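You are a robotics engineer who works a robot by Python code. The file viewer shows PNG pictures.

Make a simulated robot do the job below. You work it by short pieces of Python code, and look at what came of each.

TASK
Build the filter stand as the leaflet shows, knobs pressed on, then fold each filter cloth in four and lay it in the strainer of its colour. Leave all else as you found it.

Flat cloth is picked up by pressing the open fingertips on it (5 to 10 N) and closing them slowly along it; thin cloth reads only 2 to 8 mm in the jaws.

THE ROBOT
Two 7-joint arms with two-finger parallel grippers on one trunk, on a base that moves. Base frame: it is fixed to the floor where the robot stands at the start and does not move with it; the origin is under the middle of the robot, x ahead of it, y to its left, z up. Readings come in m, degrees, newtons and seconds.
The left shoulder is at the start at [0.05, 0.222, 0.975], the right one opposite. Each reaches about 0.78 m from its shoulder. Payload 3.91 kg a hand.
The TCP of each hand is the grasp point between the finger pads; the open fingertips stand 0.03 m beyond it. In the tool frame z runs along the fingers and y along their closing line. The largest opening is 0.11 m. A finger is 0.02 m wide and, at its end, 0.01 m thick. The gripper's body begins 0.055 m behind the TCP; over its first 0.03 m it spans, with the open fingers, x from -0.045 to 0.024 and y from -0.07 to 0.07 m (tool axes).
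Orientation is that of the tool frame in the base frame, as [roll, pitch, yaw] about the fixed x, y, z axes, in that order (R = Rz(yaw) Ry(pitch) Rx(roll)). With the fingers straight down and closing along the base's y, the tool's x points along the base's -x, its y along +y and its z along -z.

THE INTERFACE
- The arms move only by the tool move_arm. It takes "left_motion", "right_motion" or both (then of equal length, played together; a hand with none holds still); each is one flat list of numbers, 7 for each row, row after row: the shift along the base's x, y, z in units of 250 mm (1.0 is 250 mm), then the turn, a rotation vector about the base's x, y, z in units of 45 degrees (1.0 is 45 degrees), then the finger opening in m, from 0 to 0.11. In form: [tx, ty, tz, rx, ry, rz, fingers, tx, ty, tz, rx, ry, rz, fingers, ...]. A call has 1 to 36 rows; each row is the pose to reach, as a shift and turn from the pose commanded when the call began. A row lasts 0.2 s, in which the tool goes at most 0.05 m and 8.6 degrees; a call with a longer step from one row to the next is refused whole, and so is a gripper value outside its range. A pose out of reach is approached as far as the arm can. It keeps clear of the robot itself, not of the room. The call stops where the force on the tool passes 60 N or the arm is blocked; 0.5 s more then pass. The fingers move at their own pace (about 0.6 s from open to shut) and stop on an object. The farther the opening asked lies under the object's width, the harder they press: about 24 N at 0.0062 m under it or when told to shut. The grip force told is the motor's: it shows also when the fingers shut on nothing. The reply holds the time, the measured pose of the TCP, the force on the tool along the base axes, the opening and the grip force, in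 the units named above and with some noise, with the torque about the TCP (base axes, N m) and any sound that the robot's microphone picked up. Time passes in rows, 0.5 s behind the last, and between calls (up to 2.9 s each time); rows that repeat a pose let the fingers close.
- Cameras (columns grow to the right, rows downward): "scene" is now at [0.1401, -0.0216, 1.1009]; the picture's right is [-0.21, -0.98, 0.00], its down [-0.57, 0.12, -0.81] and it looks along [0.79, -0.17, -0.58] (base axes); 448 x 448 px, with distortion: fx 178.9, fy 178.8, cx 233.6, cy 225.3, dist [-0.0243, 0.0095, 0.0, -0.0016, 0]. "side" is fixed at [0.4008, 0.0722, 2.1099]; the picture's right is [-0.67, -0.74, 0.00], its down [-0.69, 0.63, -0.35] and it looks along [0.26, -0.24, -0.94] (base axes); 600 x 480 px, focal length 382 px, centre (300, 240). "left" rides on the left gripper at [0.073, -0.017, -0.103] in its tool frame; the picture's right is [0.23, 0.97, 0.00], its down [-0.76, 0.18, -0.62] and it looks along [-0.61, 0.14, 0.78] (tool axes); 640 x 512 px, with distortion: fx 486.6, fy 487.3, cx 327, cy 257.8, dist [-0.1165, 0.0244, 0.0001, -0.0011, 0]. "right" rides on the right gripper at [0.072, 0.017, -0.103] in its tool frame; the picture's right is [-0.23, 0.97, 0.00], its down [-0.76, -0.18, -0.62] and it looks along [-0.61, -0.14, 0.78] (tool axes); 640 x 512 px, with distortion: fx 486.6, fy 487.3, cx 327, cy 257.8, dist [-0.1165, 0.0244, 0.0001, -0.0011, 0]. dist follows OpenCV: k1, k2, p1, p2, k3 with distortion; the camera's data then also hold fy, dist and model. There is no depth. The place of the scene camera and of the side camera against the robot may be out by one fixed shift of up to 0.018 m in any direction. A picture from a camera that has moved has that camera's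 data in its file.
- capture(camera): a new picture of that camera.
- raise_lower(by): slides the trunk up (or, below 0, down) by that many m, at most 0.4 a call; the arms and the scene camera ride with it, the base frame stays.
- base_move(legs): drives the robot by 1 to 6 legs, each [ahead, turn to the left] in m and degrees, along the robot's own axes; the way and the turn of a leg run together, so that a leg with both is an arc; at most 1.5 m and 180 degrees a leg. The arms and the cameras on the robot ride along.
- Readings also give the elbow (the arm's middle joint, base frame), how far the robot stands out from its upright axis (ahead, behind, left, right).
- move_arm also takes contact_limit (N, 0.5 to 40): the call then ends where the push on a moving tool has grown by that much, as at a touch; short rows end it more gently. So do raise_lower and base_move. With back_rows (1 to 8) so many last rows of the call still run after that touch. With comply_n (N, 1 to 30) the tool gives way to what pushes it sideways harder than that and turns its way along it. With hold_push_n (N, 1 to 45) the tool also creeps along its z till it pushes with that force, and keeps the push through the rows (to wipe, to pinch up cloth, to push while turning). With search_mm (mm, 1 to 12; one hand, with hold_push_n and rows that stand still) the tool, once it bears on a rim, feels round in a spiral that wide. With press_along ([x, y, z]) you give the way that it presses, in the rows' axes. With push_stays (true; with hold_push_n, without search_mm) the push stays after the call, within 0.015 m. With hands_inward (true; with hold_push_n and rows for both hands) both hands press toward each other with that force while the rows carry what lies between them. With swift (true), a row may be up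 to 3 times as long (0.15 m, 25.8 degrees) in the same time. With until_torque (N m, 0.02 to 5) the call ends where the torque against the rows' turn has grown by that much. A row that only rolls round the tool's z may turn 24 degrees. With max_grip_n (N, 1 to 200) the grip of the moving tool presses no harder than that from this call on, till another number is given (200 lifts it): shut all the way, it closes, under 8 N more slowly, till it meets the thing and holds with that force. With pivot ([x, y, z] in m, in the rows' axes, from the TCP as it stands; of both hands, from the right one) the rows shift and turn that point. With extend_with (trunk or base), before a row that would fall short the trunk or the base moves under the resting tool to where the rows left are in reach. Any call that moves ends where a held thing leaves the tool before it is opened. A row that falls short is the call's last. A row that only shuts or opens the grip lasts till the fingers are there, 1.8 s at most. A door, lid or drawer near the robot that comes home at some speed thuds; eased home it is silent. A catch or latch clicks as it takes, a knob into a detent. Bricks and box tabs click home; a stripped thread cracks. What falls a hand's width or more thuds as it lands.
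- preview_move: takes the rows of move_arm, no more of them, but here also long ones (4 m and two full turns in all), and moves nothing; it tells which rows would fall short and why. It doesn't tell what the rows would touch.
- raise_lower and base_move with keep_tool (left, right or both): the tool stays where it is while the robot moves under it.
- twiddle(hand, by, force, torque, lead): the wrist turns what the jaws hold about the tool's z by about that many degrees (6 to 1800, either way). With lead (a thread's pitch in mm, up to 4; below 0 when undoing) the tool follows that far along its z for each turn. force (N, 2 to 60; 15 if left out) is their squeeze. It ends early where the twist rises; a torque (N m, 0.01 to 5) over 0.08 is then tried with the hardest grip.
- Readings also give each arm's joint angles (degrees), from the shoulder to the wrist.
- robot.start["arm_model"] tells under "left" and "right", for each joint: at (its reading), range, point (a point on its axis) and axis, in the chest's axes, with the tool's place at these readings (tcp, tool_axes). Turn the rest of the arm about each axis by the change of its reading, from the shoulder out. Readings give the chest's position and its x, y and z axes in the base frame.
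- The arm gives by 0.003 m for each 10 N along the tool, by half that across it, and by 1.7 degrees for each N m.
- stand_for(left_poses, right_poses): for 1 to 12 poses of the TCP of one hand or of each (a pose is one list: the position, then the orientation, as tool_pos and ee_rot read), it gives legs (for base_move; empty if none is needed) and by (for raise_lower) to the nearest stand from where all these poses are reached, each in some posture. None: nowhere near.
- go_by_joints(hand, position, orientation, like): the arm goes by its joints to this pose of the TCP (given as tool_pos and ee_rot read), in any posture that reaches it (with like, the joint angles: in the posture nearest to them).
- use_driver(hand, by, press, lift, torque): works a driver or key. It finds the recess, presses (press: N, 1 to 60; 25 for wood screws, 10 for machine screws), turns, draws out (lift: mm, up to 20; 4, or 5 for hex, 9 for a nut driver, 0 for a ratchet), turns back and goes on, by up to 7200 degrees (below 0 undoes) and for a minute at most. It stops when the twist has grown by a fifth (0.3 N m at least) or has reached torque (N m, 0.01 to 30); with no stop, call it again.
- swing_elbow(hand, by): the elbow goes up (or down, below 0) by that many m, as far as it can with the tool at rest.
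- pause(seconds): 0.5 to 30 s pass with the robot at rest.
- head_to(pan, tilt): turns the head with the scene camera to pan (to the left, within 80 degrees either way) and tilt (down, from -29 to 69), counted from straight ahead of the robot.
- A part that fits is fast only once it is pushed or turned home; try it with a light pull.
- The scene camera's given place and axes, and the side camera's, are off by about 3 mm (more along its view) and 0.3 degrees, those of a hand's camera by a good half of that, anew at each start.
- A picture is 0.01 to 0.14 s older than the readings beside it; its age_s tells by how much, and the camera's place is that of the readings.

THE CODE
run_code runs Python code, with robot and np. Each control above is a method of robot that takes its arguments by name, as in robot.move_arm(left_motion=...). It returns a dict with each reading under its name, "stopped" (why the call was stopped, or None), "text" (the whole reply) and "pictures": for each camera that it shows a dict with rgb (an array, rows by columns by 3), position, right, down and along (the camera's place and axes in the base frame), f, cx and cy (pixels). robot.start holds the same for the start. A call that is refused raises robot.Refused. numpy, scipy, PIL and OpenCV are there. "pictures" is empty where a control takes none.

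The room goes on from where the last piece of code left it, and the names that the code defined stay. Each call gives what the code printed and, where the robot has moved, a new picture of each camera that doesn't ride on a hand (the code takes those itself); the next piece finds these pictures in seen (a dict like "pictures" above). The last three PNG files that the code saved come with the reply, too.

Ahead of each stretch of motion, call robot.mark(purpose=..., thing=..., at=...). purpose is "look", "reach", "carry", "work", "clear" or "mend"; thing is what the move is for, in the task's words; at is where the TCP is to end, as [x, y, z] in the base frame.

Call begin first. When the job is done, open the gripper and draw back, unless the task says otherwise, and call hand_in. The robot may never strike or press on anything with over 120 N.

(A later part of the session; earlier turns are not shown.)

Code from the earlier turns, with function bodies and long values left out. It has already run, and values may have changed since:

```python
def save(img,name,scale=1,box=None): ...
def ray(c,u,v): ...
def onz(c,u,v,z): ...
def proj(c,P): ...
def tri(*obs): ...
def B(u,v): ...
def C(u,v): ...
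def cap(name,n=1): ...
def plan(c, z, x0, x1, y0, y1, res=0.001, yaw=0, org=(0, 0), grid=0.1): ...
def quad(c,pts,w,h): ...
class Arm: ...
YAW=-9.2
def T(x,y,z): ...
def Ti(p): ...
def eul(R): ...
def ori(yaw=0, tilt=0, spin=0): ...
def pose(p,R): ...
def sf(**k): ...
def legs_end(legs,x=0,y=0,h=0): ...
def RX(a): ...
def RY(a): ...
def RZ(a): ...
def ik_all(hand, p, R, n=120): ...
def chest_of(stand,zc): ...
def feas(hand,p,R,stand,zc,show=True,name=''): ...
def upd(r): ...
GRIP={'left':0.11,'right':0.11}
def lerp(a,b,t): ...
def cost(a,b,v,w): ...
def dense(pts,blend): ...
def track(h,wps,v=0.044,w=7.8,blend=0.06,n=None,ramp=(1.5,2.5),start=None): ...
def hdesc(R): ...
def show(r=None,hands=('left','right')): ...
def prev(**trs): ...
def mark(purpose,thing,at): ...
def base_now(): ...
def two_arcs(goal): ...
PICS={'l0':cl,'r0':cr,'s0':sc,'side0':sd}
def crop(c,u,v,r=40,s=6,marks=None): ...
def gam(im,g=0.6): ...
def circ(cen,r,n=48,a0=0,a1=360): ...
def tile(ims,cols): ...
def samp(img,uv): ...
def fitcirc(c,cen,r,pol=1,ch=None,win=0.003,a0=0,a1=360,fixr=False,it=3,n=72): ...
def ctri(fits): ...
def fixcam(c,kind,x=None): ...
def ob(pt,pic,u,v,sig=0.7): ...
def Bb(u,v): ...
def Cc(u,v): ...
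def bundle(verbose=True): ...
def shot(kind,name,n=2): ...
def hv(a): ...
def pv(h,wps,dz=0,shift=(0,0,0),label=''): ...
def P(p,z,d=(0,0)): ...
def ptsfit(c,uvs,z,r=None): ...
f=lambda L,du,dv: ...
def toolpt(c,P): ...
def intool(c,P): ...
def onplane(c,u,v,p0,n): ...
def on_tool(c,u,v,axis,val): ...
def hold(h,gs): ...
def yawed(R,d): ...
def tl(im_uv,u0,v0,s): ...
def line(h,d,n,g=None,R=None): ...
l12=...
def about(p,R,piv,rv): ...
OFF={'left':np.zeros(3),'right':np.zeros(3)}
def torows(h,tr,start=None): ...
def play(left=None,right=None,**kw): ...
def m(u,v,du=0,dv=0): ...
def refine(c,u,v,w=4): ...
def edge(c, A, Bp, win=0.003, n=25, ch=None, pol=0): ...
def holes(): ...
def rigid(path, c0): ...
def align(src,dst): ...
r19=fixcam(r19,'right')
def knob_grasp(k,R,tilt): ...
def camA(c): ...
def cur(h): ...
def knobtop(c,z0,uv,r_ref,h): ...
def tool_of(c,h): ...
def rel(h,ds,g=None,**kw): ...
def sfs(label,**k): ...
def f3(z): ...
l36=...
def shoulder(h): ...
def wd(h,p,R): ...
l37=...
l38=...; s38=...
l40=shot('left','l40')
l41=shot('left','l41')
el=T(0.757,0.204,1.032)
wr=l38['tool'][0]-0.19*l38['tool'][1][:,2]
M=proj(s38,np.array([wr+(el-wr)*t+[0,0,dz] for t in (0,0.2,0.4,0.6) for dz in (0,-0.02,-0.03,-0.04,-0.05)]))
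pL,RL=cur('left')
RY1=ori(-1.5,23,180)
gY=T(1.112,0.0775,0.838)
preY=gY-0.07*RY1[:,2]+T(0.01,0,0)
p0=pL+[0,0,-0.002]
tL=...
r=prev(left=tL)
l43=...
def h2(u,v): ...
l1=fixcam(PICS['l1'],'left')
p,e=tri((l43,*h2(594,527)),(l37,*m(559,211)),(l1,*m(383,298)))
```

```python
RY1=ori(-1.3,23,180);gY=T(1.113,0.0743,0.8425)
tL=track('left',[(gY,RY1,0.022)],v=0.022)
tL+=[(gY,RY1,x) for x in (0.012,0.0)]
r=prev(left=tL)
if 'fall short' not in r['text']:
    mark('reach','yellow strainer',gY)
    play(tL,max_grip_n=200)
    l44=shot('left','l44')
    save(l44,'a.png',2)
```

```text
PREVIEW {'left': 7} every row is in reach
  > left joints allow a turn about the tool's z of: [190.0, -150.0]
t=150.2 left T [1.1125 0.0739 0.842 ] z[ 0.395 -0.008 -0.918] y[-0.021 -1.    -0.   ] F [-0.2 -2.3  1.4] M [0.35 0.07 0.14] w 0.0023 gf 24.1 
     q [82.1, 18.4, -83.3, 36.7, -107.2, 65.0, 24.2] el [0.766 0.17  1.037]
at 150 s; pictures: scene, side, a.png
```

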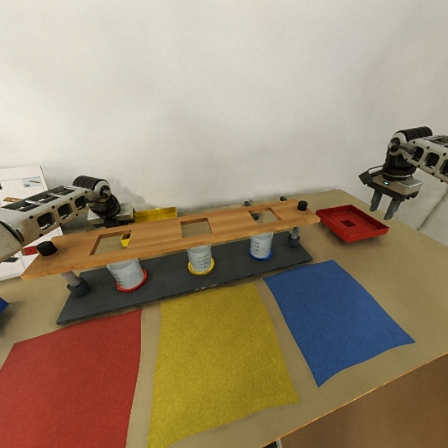

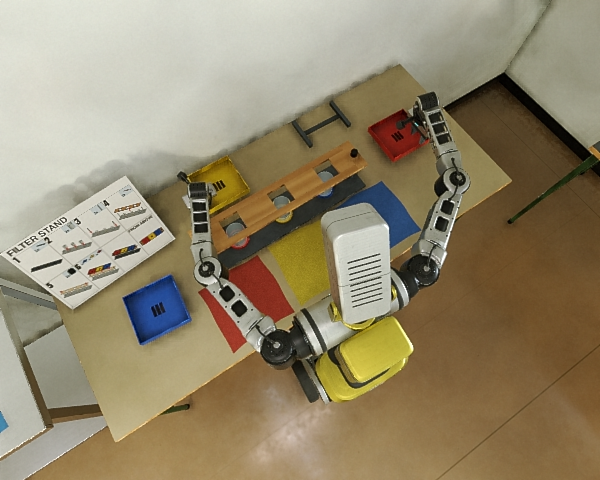

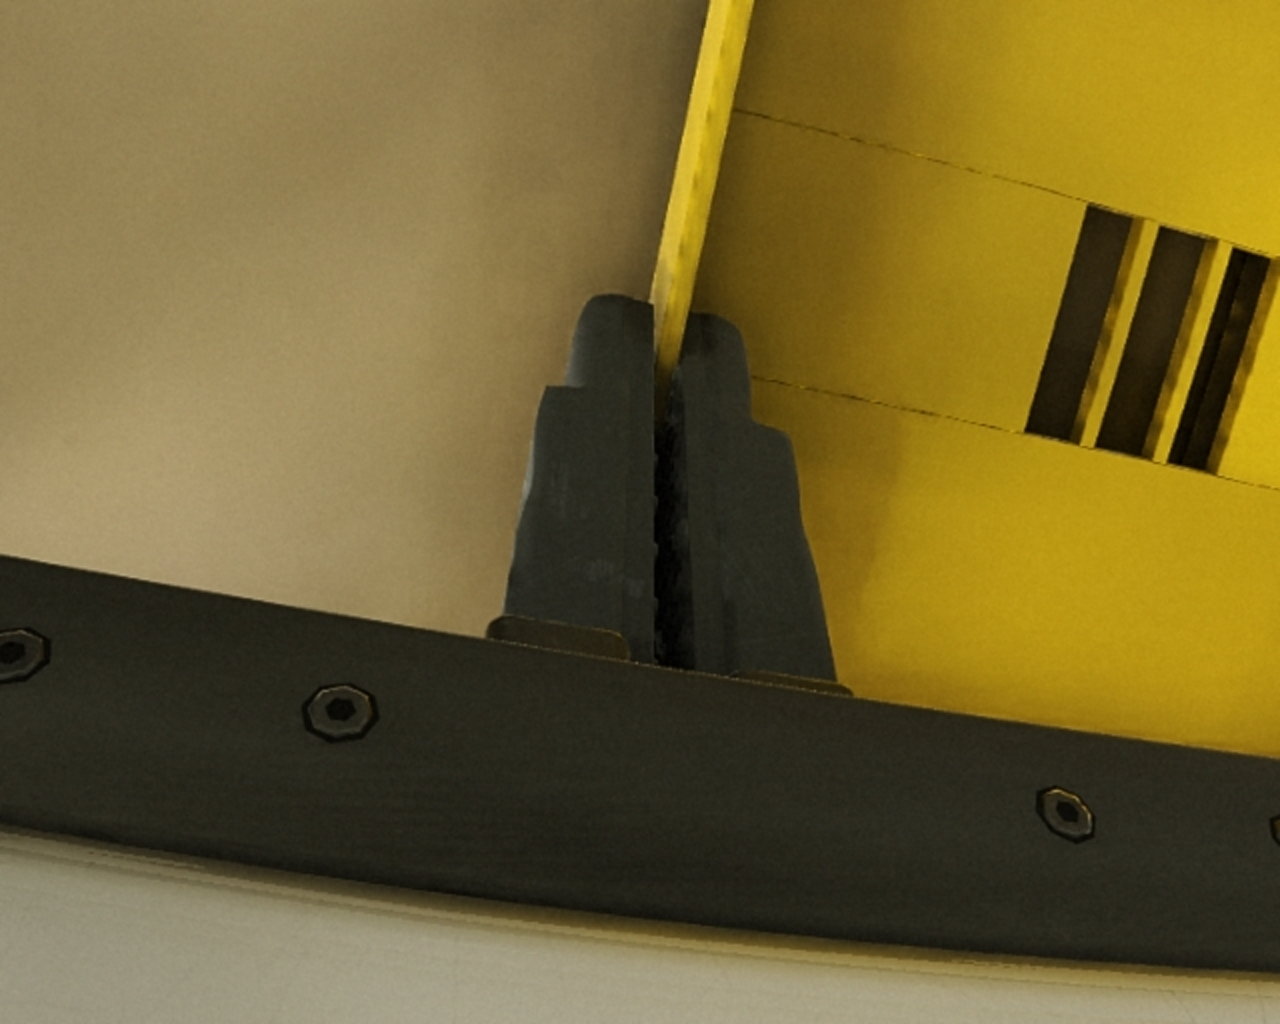

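```python
def drain(c,uvs,z):
    Pp=np.array([onz(c,*uv,z) for uv in uvs]);Q=np.array([Ti(p) for p in Pp]);print('drain',Q.mean(0),'sides',np.linalg.norm(Q-np.roll(Q,1,0),axis=1).round(4));return Pp
D=drain(l44,[h2(1088,203),h2(1273,259),h2(1216,474),h2(1024,432)],0.8075)
SY=intool(l44,D.mean(0)-[0,0,0.8075-0.779]);DY=np.array([intool(l44,p) for p in D]);print(SY)
WIN={'red':T(0.9141,0.0329,0.935),'yel':T(0.9140,-0.1571,0.935),'blue':T(0.9139,-0.3471,0.935)}
pL,RL=cur('left');R2=yawed(RL,1.25);a=WIN['yel']+[0,0,0.012]-R2@SY
tL=track('left',[(pL+T(-0.005,0,0.06),RL),(pL+T(-0.045,-0.02,0.195),RL),(a+[0,0,0.025],R2),(a,R2)],blend=[0.03,0.05,0.02],v=0.04,ramp=(3,3))
r=prev(left=tL)
if 'fall short' not in r['text']:
    mark('carry','yellow strainer',a)
    play(tL)
    l45=shot('left','l45');s45=shot('scene','s45',4)
    save(crop(l45,480,170,170,3,proj(l45,toolpt(l45,DY))),'a.png');save(gam(crop(s45,195,215,50,10)),'b.png')
```

```text
drain [ 1.1432 -0.013   0.8075] sides [0.0396 0.0377 0.0392 0.0399]
[0.0049 0.0862 0.0707]
PREVIEW {'left': 14} every row is in reach
  > left joints allow a turn about the tool's z of: [250.0, -100.0]
t=153.4 left T [ 0.8815 -0.0704  1.0098] z[ 0.394  0.001 -0.919] y[-0.001 -1.    -0.002] F [-0.2 -0.5 -0.1] M [0.29 0.12 0.06] w 0.0025 gf 23.7 
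     q [100.0, 25.7, -81.0, 102.2, -101.4, 97.6, 79.4] el [0.755 0.206 1.126]
at 153 s; pictures: scene, side, a.png, b.png
```

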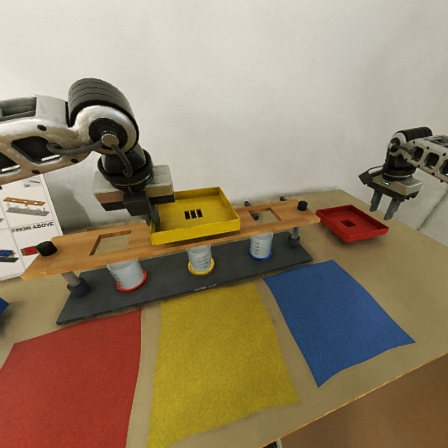

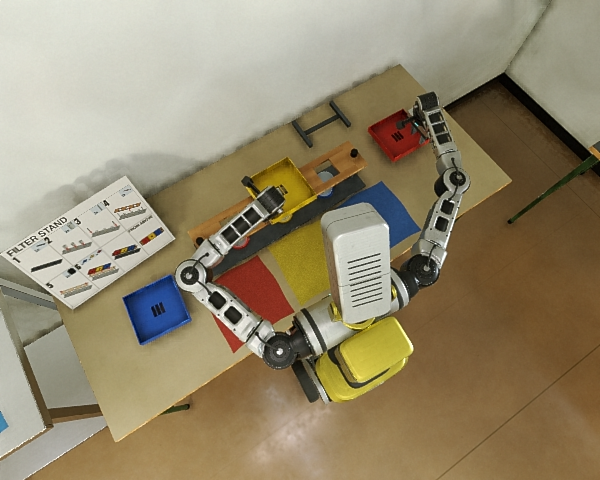

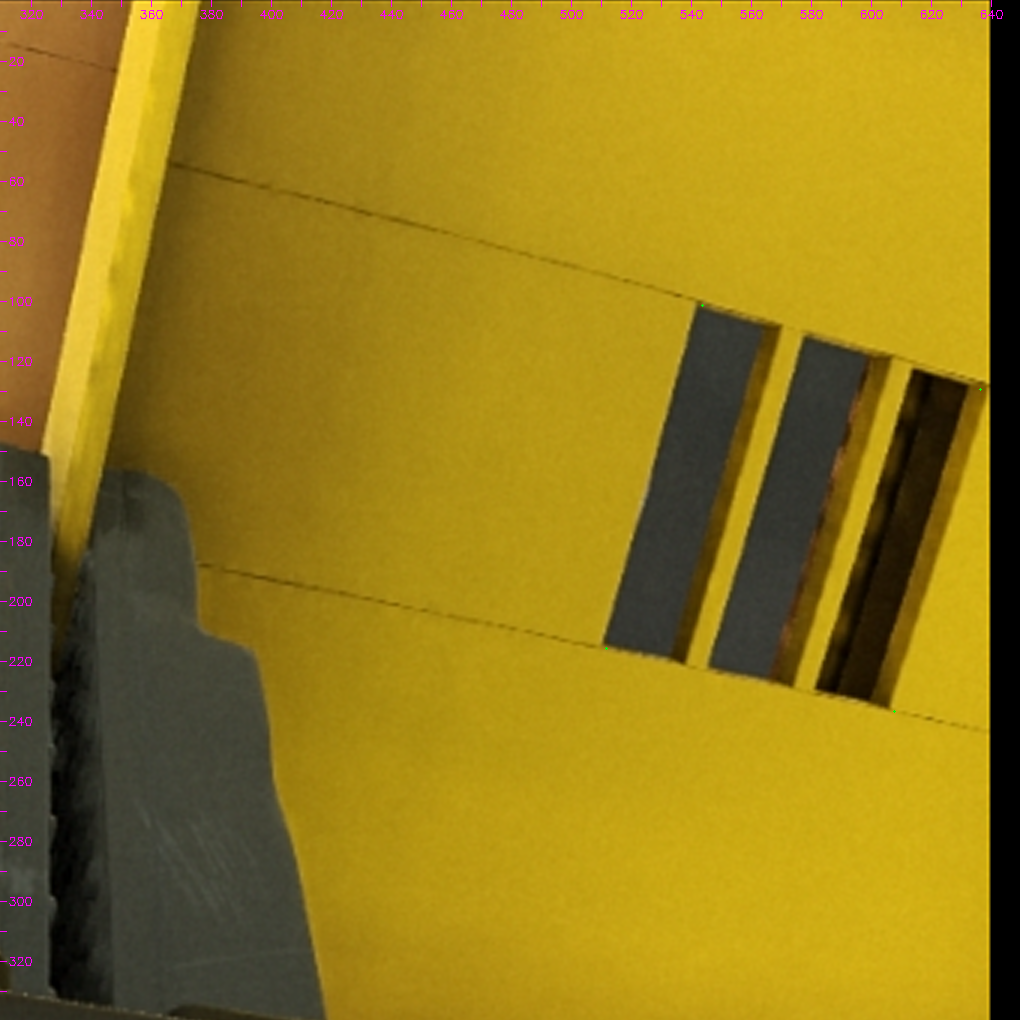

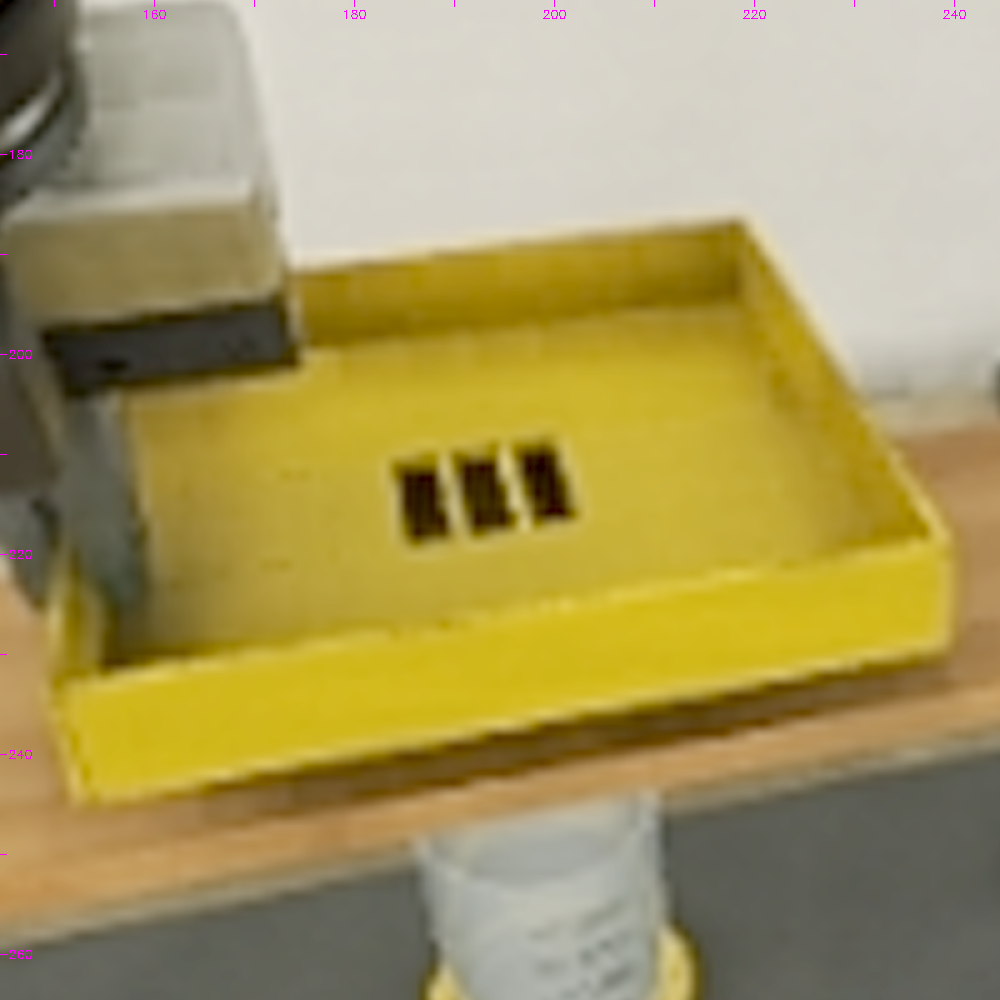

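```python
def seat(h,SP,win,name,depth=0.029):
    p,R=cur(h);s=p+R@SP;d=win-s;print('offset',Ti(d));dz=d[2];d[2]=0
    zs=list(np.linspace(0,dz-depth,int(np.ceil((depth-dz)/0.005))+1)[1:])
    tr=[(p+d+[0,0,z],R,0.0) for z in zs]
    mark('carry',name,tr[-1][0]+[0,0,0.003])
    r=play(**{h:tr},contact_limit=6)
    p,R=cur(h);print('spout',Ti(p+R@SP));return r
seat('left',SY,WIN['yel'],'yellow strainer')
l46=shot('left','l46');s46=shot('scene','s46',4)
save(crop(l46,480,170,170,2,proj(l46,toolpt(l46,DY))),'a.png');save(gam(crop(s46,195,225,50,8)),'b.png')
```

```text
offset [ 0.0002 -0.0006 -0.0116]
  > left joints allow a turn about the tool's z of: [250.0, -100.0]
t=155.5 left T [ 0.8818 -0.0713  0.9729] z[ 0.399 -0.005 -0.917] y[-0.    -1.     0.005] F [-0.2 -1.1  5.3] M [ 0.11 -0.01  0.14] w 0.0025 gf 23.7 
     q [96.1, 26.6, -83.4, 104.6, -105.7, 94.2, 81.3] el [0.757 0.211 1.106]
spout [ 0.9144 -0.1578  0.9104]
at 156 s; pictures: scene, side, a.png, b.png
```

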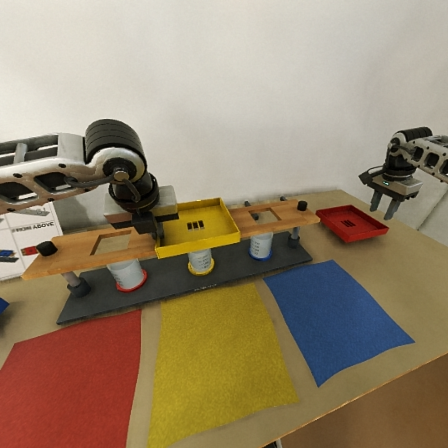

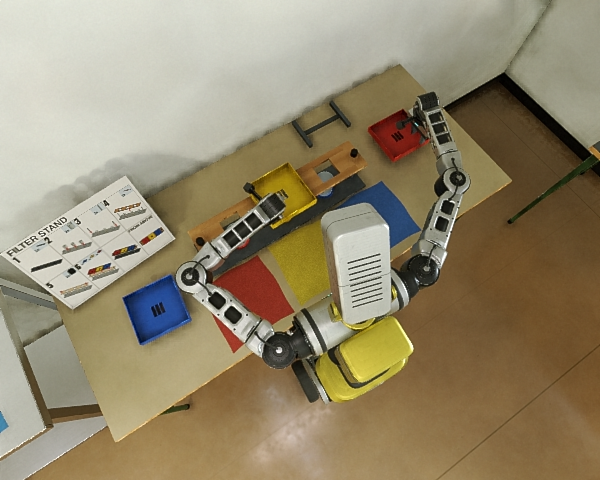

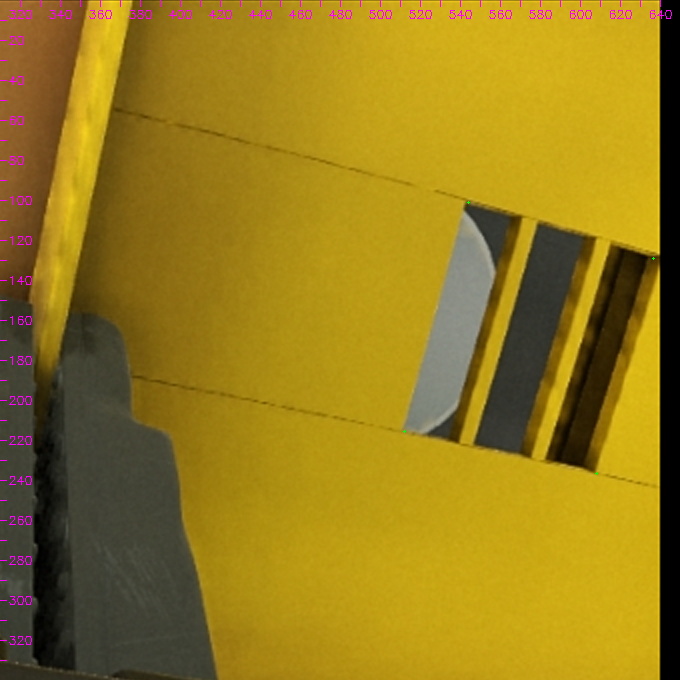

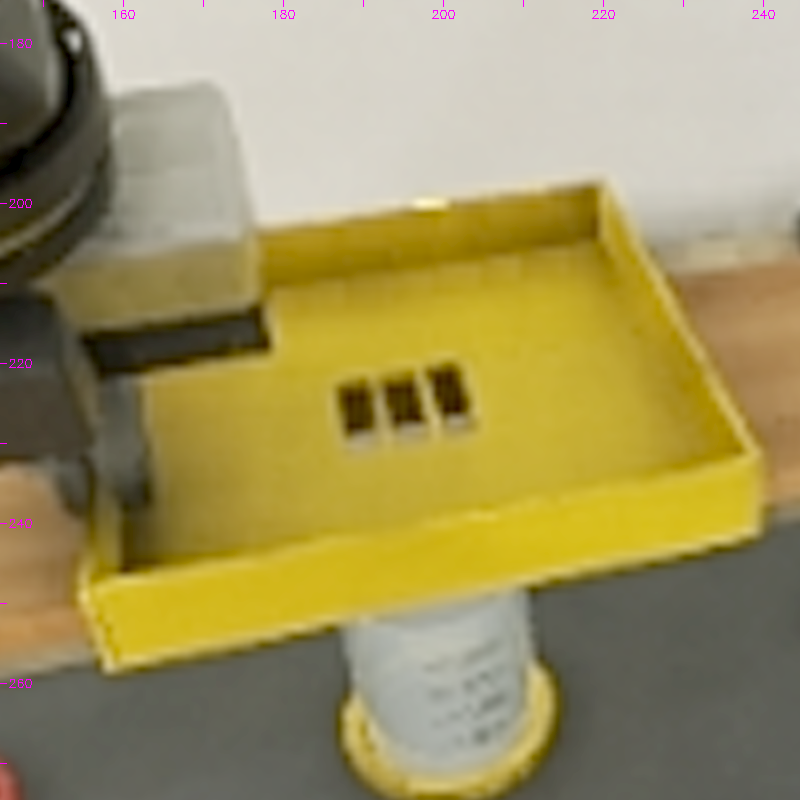

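```python
a=Ti(onz(l36,156,192,0.832));b=Ti(onz(l36,0,122,0.832));cc=Ti(onz(l12,*h2(556,334),0.832));print(a,b,cc)
Db=drain(l36,[(93,10),(137,32),(119,78),(75,56)],0.8075);cb=Ti(Db.mean(0))
yb=np.degrees(np.arctan2(-(b[0]-a[0]),b[1]-a[1]));print('yaw',yb)
RBs=ori(-90+yb,22,180);gB=T(*(cb-0.0865*hv(yb)+0.008*hv(90+yb))[:2],0.8425);preB=gB-0.06*RBs[:,2]+[0,0,0.01]
pL,RL=cur('left');OFF['left']=np.array([0,0,-0.003]);GRIP['left']=0.03
tL=[(pL,RL,0.03)]+track('left',[(pL+[0,0,0.06],RL),(T(0.78,0.25,1.02),ori(-60,22,180)),(preB+[0,0,0.04],RBs,0.035),(preB,RBs,0.035)],blend=[0.03,0.12,0.04])
r=prev(left=tL)
if 'fall short' not in r['text']:
    mark('reach','blue strainer',preB)
    play(tL)
    l47=shot('left','l47');s47=shot('scene','s47',3)
    save(l47,'a.png',2)
```

```text
[0.745  0.3135 0.832 ] [0.7527 0.4468 0.832 ] [0.9293 0.4697 0.832 ]
drain [0.8378 0.3929 0.8075] sides [0.039  0.038  0.0393 0.0388]
yaw -3.2967701182164615
PREVIEW {'left': 17} every row is in reach
  > left joints allow a turn about the tool's z of: [60.0, -270.0]
t=159.4 left T [0.7529 0.4283 0.9076] z[-0.016 -0.368 -0.93 ] y[-0.998  0.056 -0.005] F [-1.5  0.8  1.2] M [-0.02 -0.21  0.22] w 0.0335 gf 0.0 
     q [81.6, 97.9, -81.0, 80.6, -68.0, 96.2, -104.2] el [0.479 0.417 1.08 ]
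at 159 s; pictures: scene, side, a.png
```

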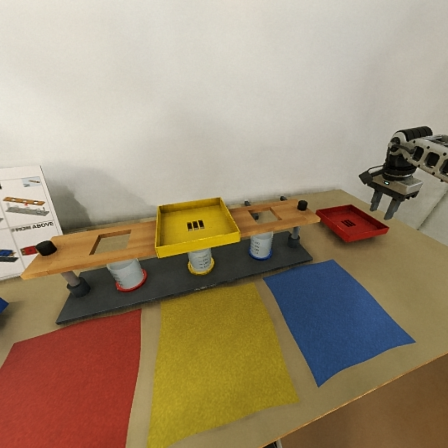

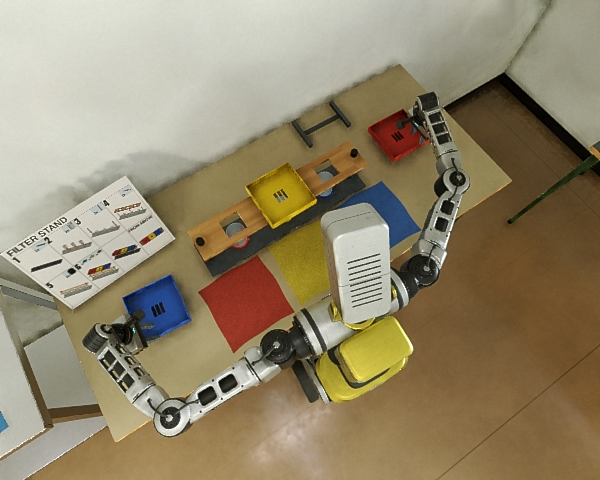

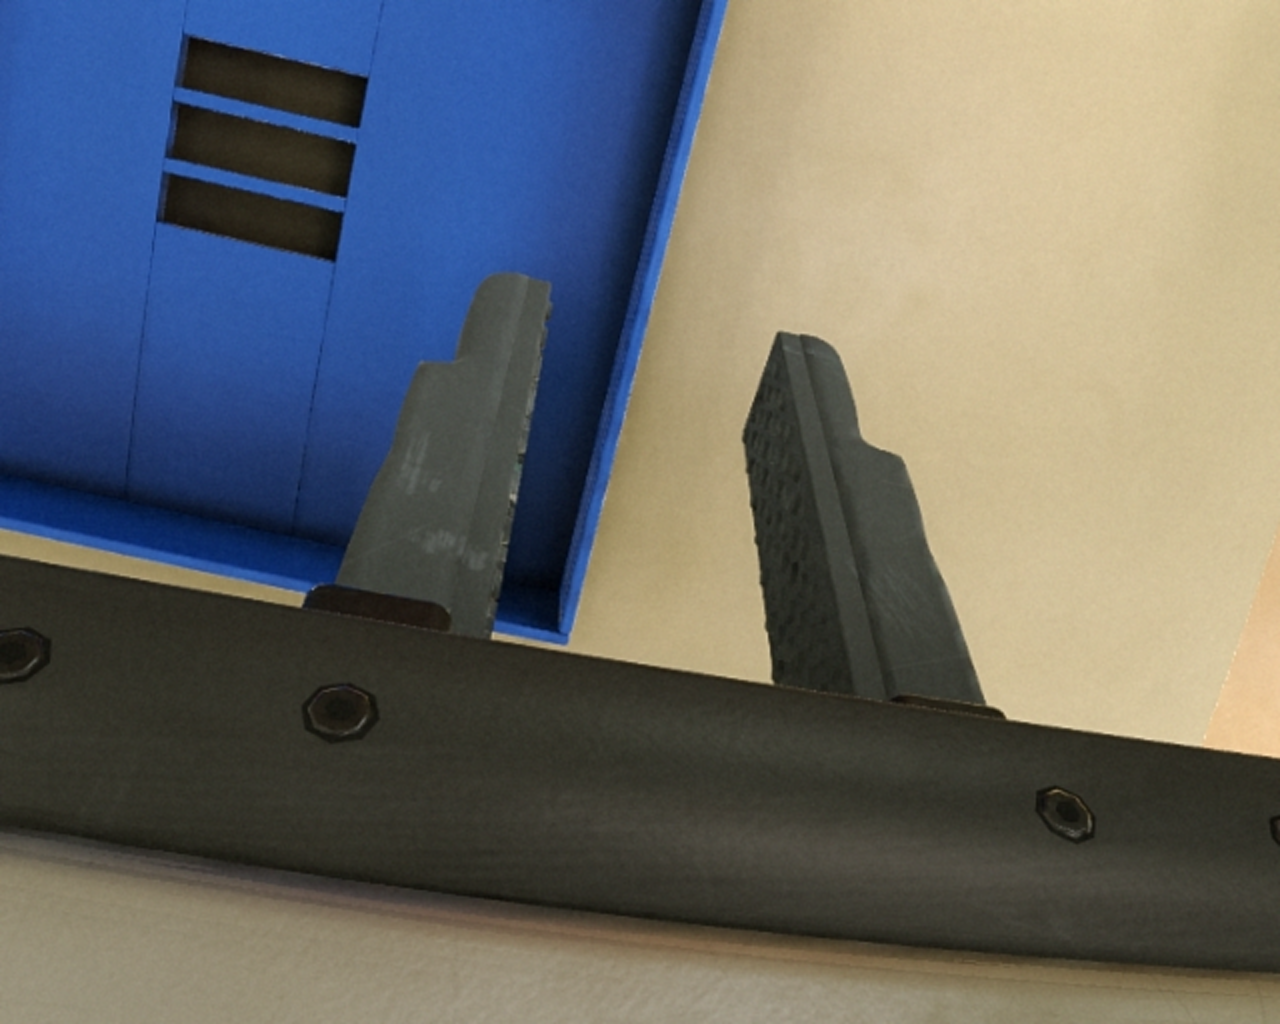

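```python
Db=drain(l47,[h2(183,33),h2(368,77),h2(335,261),h2(157,221)],0.8075);cb=Ti(Db.mean(0))
e0,e1,res=edge(l47,(0.7475,0.37,0.832),(0.754,0.47,0.832),win=0.003,ch=(1,0,-1));print(e0,e1,res)
yb=np.degrees(np.arctan2(-(e1[0]-e0[0]),e1[1]-e0[1]));print('yaw',yb,'dist',(cb-e0)@hv(yb))
dist=(cb-e0)@hv(yb)-0.0015
RBs=ori(-90+yb,22,180);gB=T(*(cb-dist*hv(yb)+0.008*hv(90+yb))[:2],0.8425)
tL=track('left',[(gB,RBs,0.022)],v=0.024)+[(gB,RBs,x) for x in (0.012,0.0)]
r=prev(left=tL)
if 'fall short' not in r['text'] and abs(dist-0.0865)<0.003:
    mark('reach','blue strainer',gB)
    play(tL)
    l48=shot('left','l48')
    save(l48,'a.png',2)
```

```text
drain [0.836  0.3931 0.8075] sides [0.0398 0.0398 0.0396 0.0397]
[0.7454 0.3701 0.832 ] [0.7547 0.47   0.832 ] 3.0420998011744613e-05
yaw -5.296477414990095 dist 0.08802993123820145
PREVIEW {'left': 7} every row is in reach
  > left joints allow a turn about the tool's z of: [60.0, -280.0]
t=161.2 left T [0.7508 0.4097 0.8429] z[-0.035 -0.375 -0.927] y[-0.996  0.094 -0.   ] F [-1.  -0.4  1. ] M [ 0.2  -0.18  0.21] w 0.0025 gf 23.6 
     q [75.5, 97.2, -88.1, 83.7, -65.2, 84.0, -107.8] el [0.483 0.418 1.079]
at 161 s; pictures: scene, side, a.png
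```

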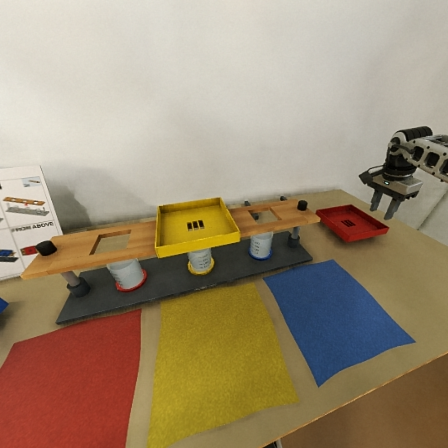

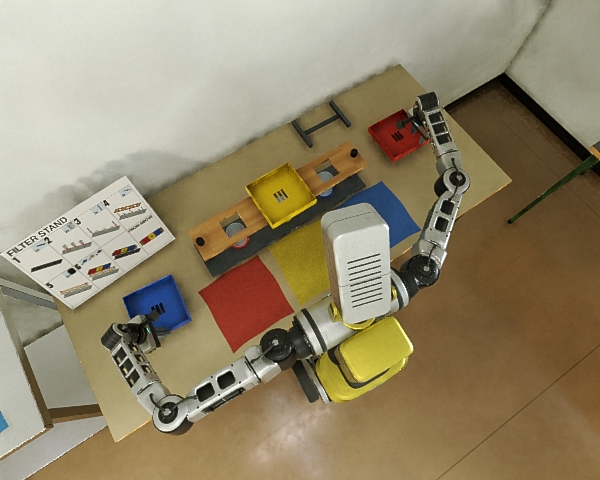

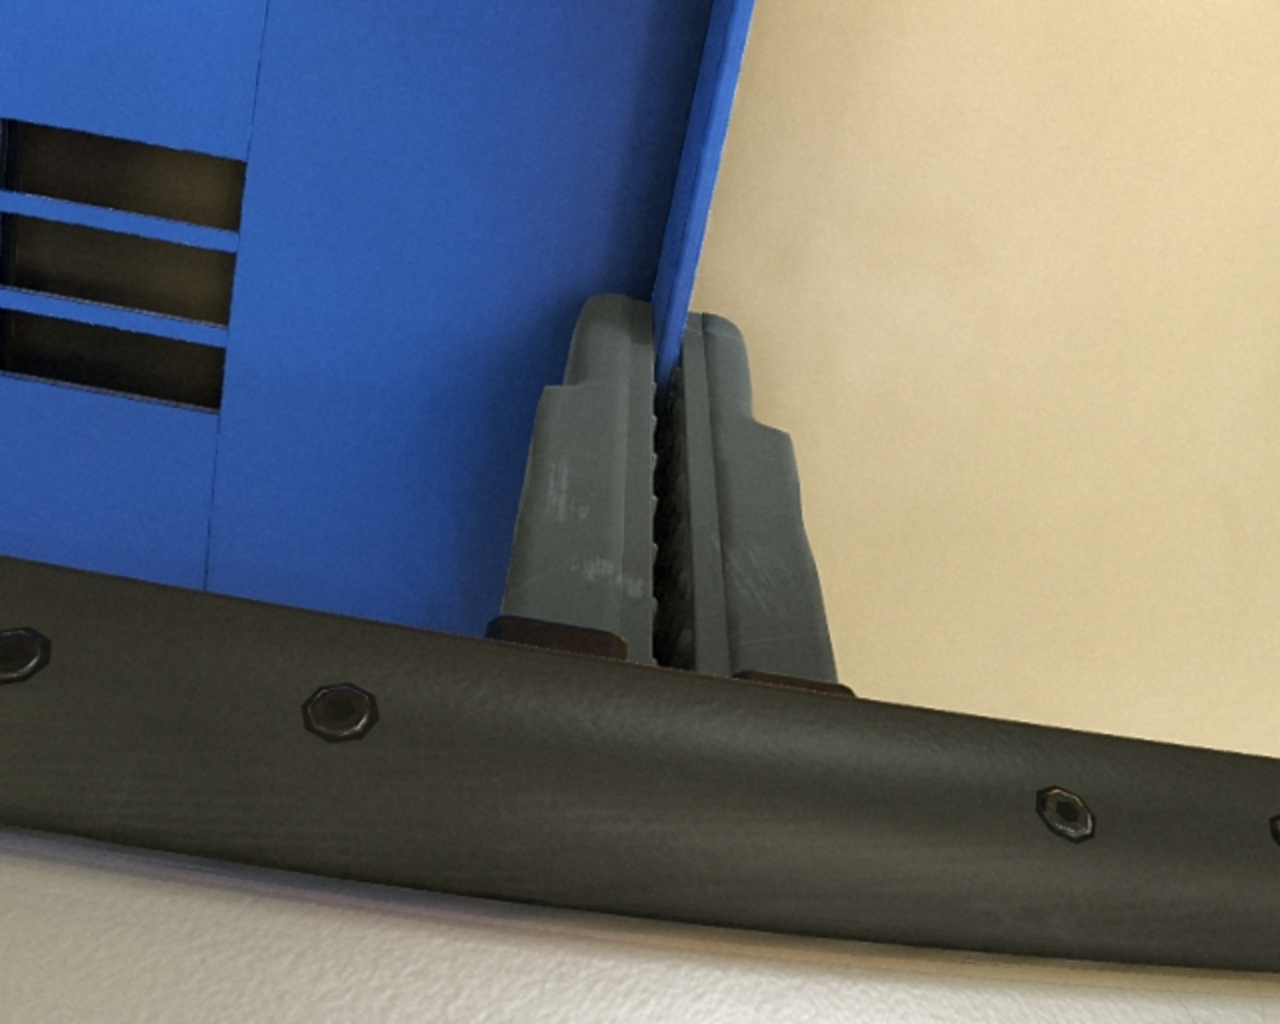

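```python
Pn=np.array([onz(l48,*h2(247,161),0.8075),onz(l48,*h2(220,412),0.8075)]);d=Ti(Pn[1]-Pn[0]);yb=np.degrees(np.arctan2(-d[0],d[1]));print(yb,np.linalg.norm(d))
ctr=Pn.mean(0)+T(*(0.02*hv(-5.3)));print(Ti(ctr))
SB=intool(l48,ctr-[0,0,0.8075-0.779]);DB=np.array([intool(l48,p) for p in Pn]);print(SB)
pL,RL=cur('left');R2=yawed(RL,5.35);a=WIN['blue']+[0,0,0.012]-R2@SB
tL=track('left',[(pL+[0,0,0.06],RL),(pL+T(0.02,-0.07,0.215),RL),(a+T(0,0.01,0.047),R2),(a,R2)],blend=[0.03,0.07,0.025],v=0.044,ramp=(3,3))
r=prev(left=tL)
if 'fall short' not in r['text']:
    mark('carry','blue strainer',a)
    play(tL)
    l49=shot('left','l49');s49=shot('scene','s49',4)
    save(crop(l49,170,170,170,2,proj(l49,toolpt(l49,DB))),'a.png');save(gam(crop(s49,265,205,55,8)),'b.png')
```

```text
-5.341346007827059 0.0396868494167434
[0.836  0.3929 0.8075]
[-0.0159 -0.0865  0.0625]
PREVIEW {'left': 25} every row is in reach
  > left joints allow a turn about the tool's z of: [150.0, -190.0]
t=166.7 left T [ 0.8279 -0.339   1.0105] z[ 0.001 -0.375 -0.927] y[-1.    -0.002  0.   ] F [-0.8 -0.3 -0.7] M [0.17 0.16 0.28] w 0.0025 gf 24.4 
     q [101.3, -14.5, -81.8, 55.6, -78.8, 79.1, -13.5] el [0.742 0.002 1.132]
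at 167 s; pictures: scene, side, a.png, b.png
```

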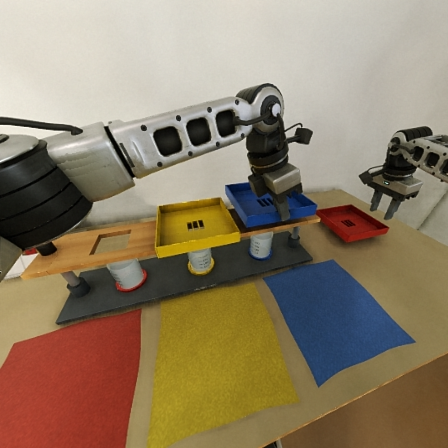

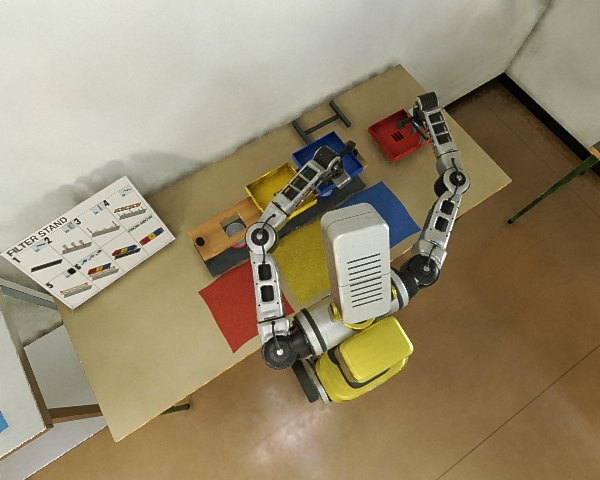

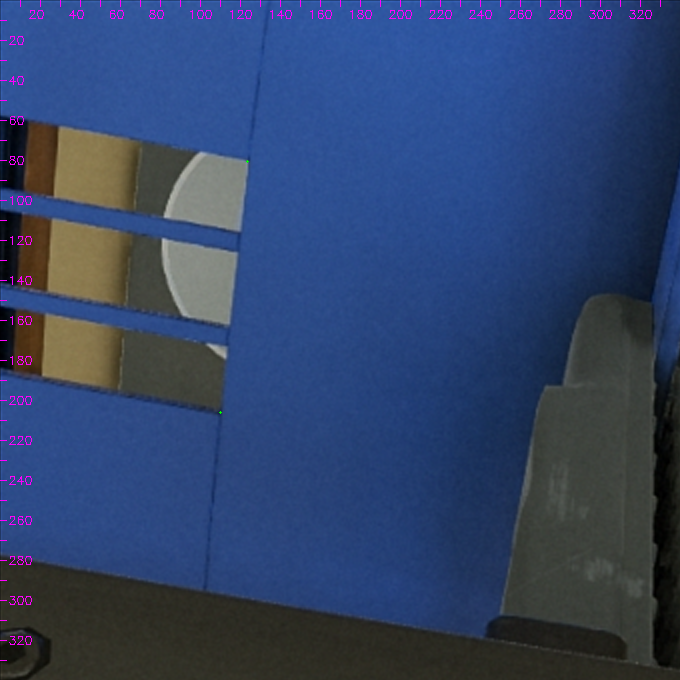

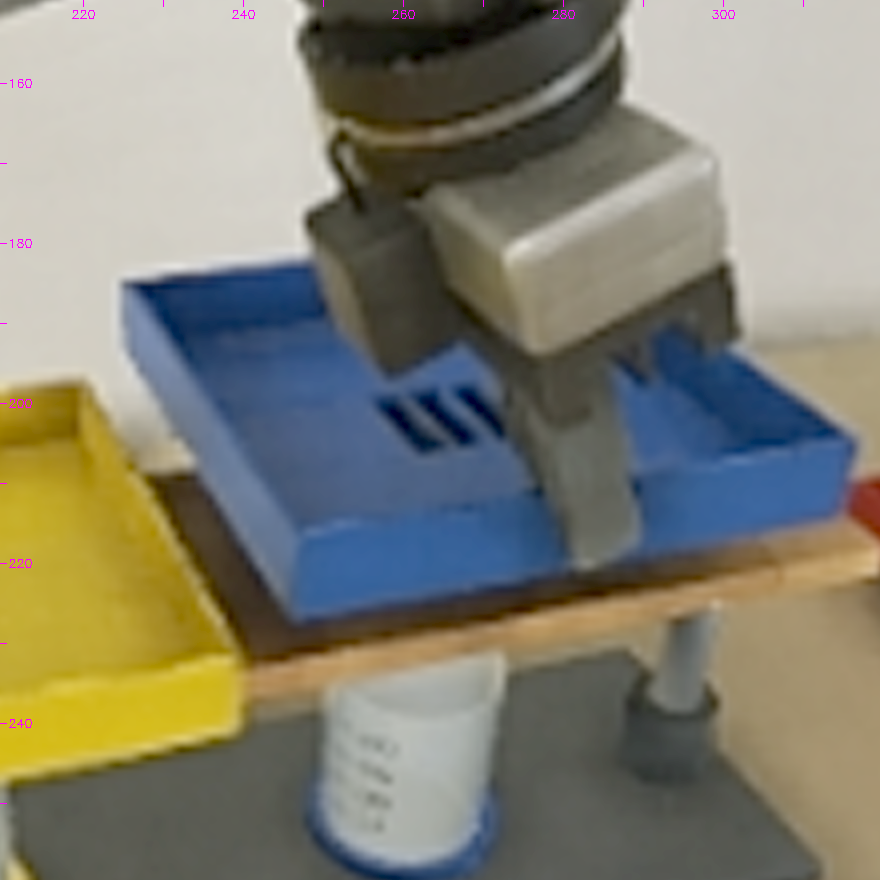

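```python
seat('left',SB,WIN['blue'],'blue strainer',0.028)
s50=shot('scene','s50',4);r50=shot('right','r50',3)
save(gam(crop(s50,265,215,55,8)),'a.png');save(r50,'b.png',2)
r19=fixcam(r19,'right')
Dr=drain(r19,[m(968,178,800),m(1031,166,800),m(1043,233,800),m(980,245,800)],0.8075)
print([Ti(onz(r19,*m(*a,800),0.832)) for a in ((822,81),(1114,7),(1172,337))])
```

```text
offset [-0.0005  0.0004 -0.0116]
  > left joints allow a turn about the tool's z of: [160.0, -190.0]
t=168.7 left T [ 0.8263 -0.3384  0.9729] z[ 0.009 -0.376 -0.926] y[-1.    -0.003 -0.008] F [-2.1 -1.5  4.6] M [ 0.49 -0.23  0.2 ] w 0.0025 gf 23.9 
     q [97.5, -13.0, -84.7, 59.8, -81.4, 75.0, -11.9] el [0.749 0.009 1.113]
spout [ 0.9133 -0.3469  0.9097]
drain [ 0.9428 -0.7321  0.8075] sides [0.0396 0.0398 0.0387 0.0402]
[array([ 1.0322, -0.6491,  0.832 ]), array([ 1.0264, -0.8229,  0.832 ]), array([ 0.8537, -0.8188,  0.832 ])]
at 169 s; pictures: scene, side, a.png, b.png
```

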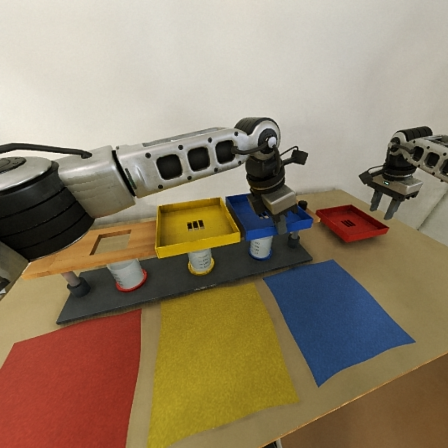

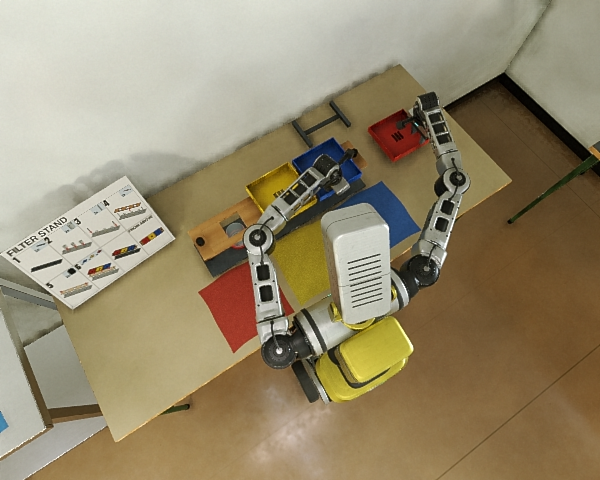

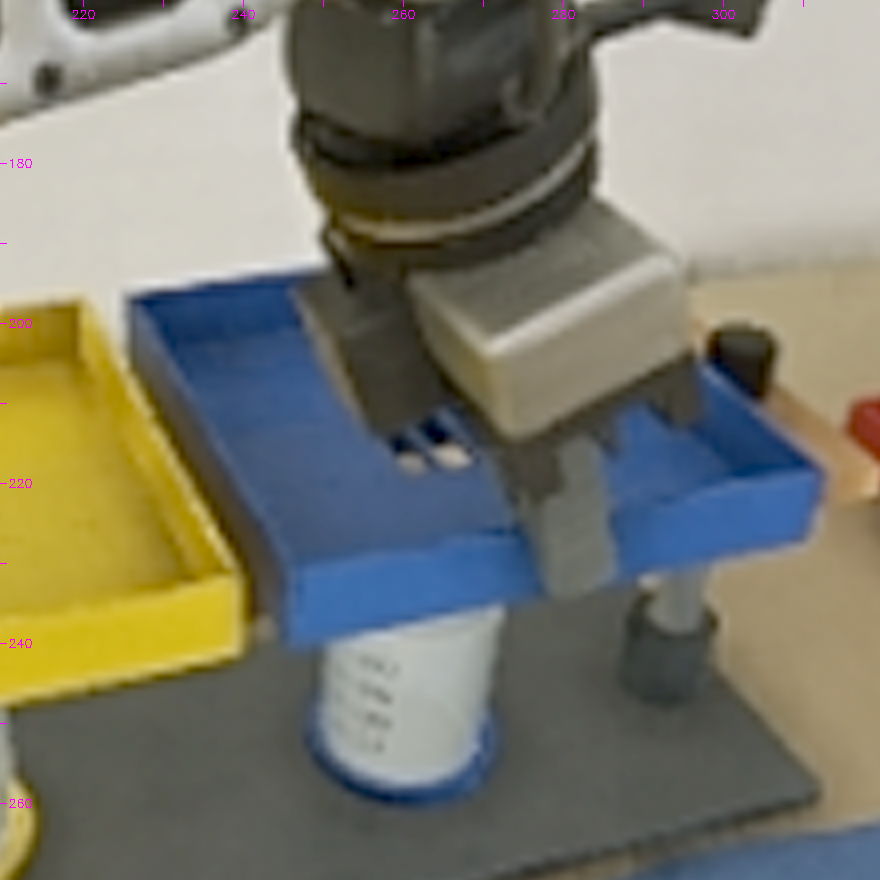

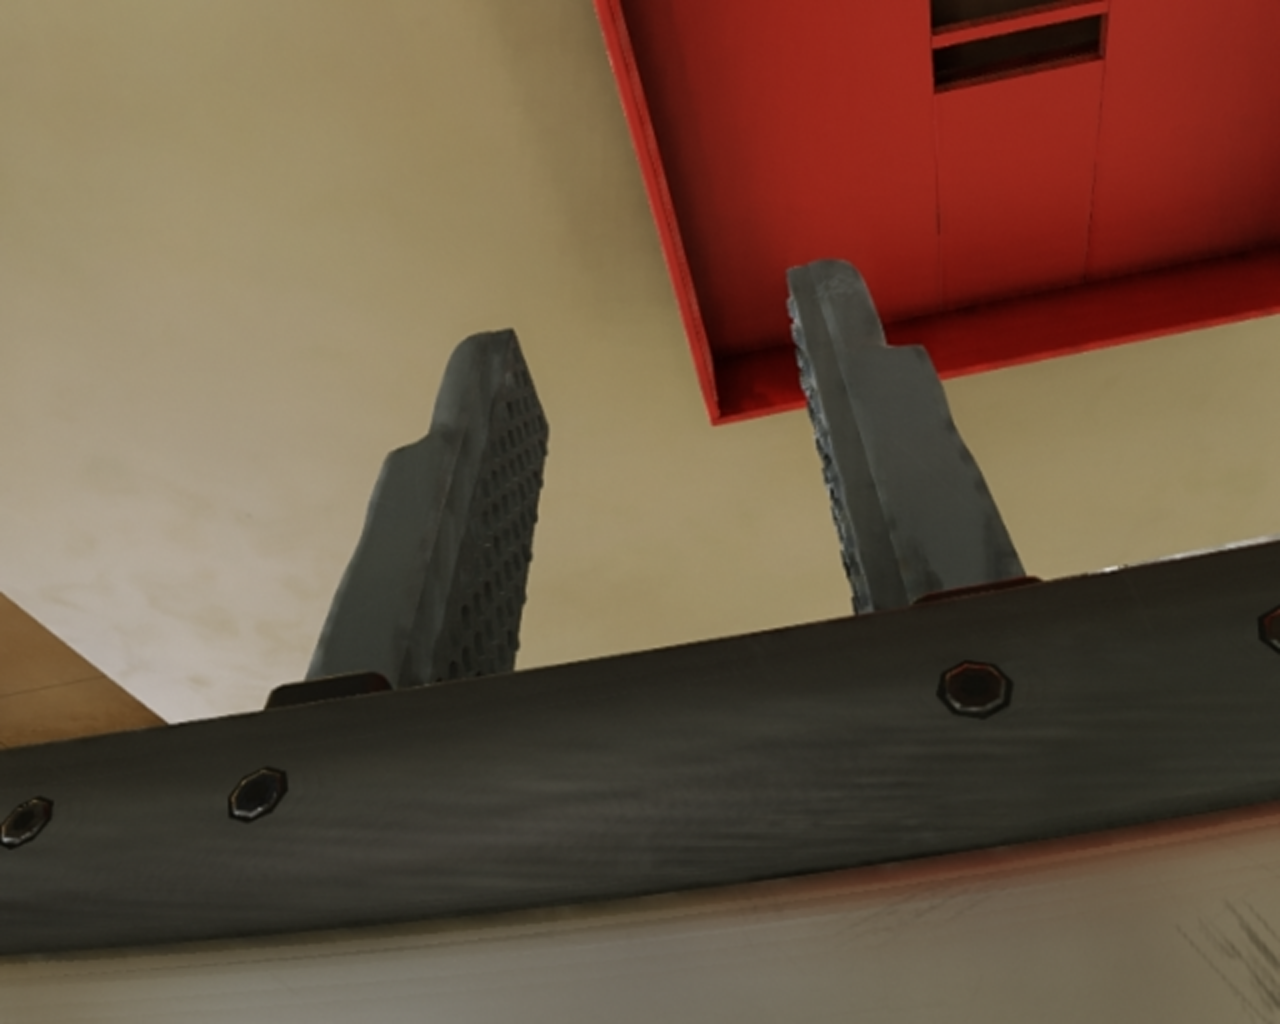

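```python
e0,e1,res=edge(r50,(0.8535,-0.81,0.832),(0.8555,-0.73,0.832),win=0.003,ch=(0,1,0));print(e0,e1,res)
yr=np.degrees(np.arctan2(-(e1[0]-e0[0]),e1[1]-e0[1]));print('yaw',yr)
Pn=np.array([onz(r50,*h2(934,94),0.8075),onz(r50,*h2(1104,58),0.8075)]);print([Ti(p) for p in Pn])
cr_=Ti(Pn.mean(0))+0.02*hv(90+yr);print(cr_,(cr_-e0)@hv(yr))
wall=e0+((cr_-e0)@hv(90+yr))*hv(90+yr)+0.0015*hv(yr)
RS=ori(90+yr,-11,180);gR=T(*(wall+0.004*hv(90+yr))[:2],0.8425);print(Ti(gR),wd('right',gR,RS))
pL,RL=cur('left');OFF['left']=np.array([0,0,-0.003]);GRIP['left']=0.03
tL=[(pL,RL,0.03)]+track('left',[(pL+T(0,0.015,0.065),RL),(T(0.76,0.0,1.04),ori(-90,18,180)),(T(0.72,0.33,0.98),ori(-90,12,180),0.06)],blend=[0.03,0.15])
tR=track('right',[(gR+[0,0,0.035],RS,0.03),(gR,RS,0.022)],v=0.02,blend=0.02)+[(gR,RS,x) for x in (0.012,0.0)]
tR=[(cur('right')[0],cur('right')[1],GRIP['right'])]*(len(tL)-len(tR))+tR
r=prev(left=tL,right=tR)
if 'fall short' not in r['text'] and abs(yr+1.6)<1:
    mark('reach','red strainer',gR)
    play(tL,tR)
    r51=shot('right','r51');l51=shot('left','l51');s51=shot('scene','s51',3)
    save(r51,'a.png',2)
```

```text
[ 0.8524 -0.81    0.832 ] [ 0.8549 -0.73    0.832 ] 7.885656749907484e-05
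yaw -1.7863106245792382
[array([ 0.9215, -0.7507,  0.8075]), array([ 0.961 , -0.7515,  0.8075])]
[ 0.9419 -0.7311  0.8075] 0.08696739921746606
[ 0.8566 -0.7244  0.8425] 0.559
PREVIEW {'left': 20, 'right': 20} every row is in reach
  > left joints allow a turn about the tool's z of: [100.0, -240.0]
  > right joints allow a turn about the tool's z of: [280.0, -60.0]
t=173.5 left T [0.7204 0.3301 0.9807] z[-0.006 -0.21  -0.978] y[-1.     0.003  0.005] F [-1.4 -0.9  0.1] M [ 0.18 -0.23  0.2 ] w 0.0596 gf 0.0 
     q [93.5, 102.9, -74.6, 111.1, -71.6, 104.8, -72.7] el [0.452 0.417 1.077]
t=173.5 right T [ 0.8568 -0.7244  0.8425] z[-0.008 -0.189 -0.982] y[ 0.999 -0.033 -0.002] F [ 1.  -0.   1.8] M [0.16 0.06 0.3 ] w 0.0025 gf 24.3 
     q [84.8, 56.5, -91.0, 42.0, -98.4, 81.2, -106.3] el [ 0.596 -0.575  1.057]
at 174 s; pictures: scene, side, a.png
```

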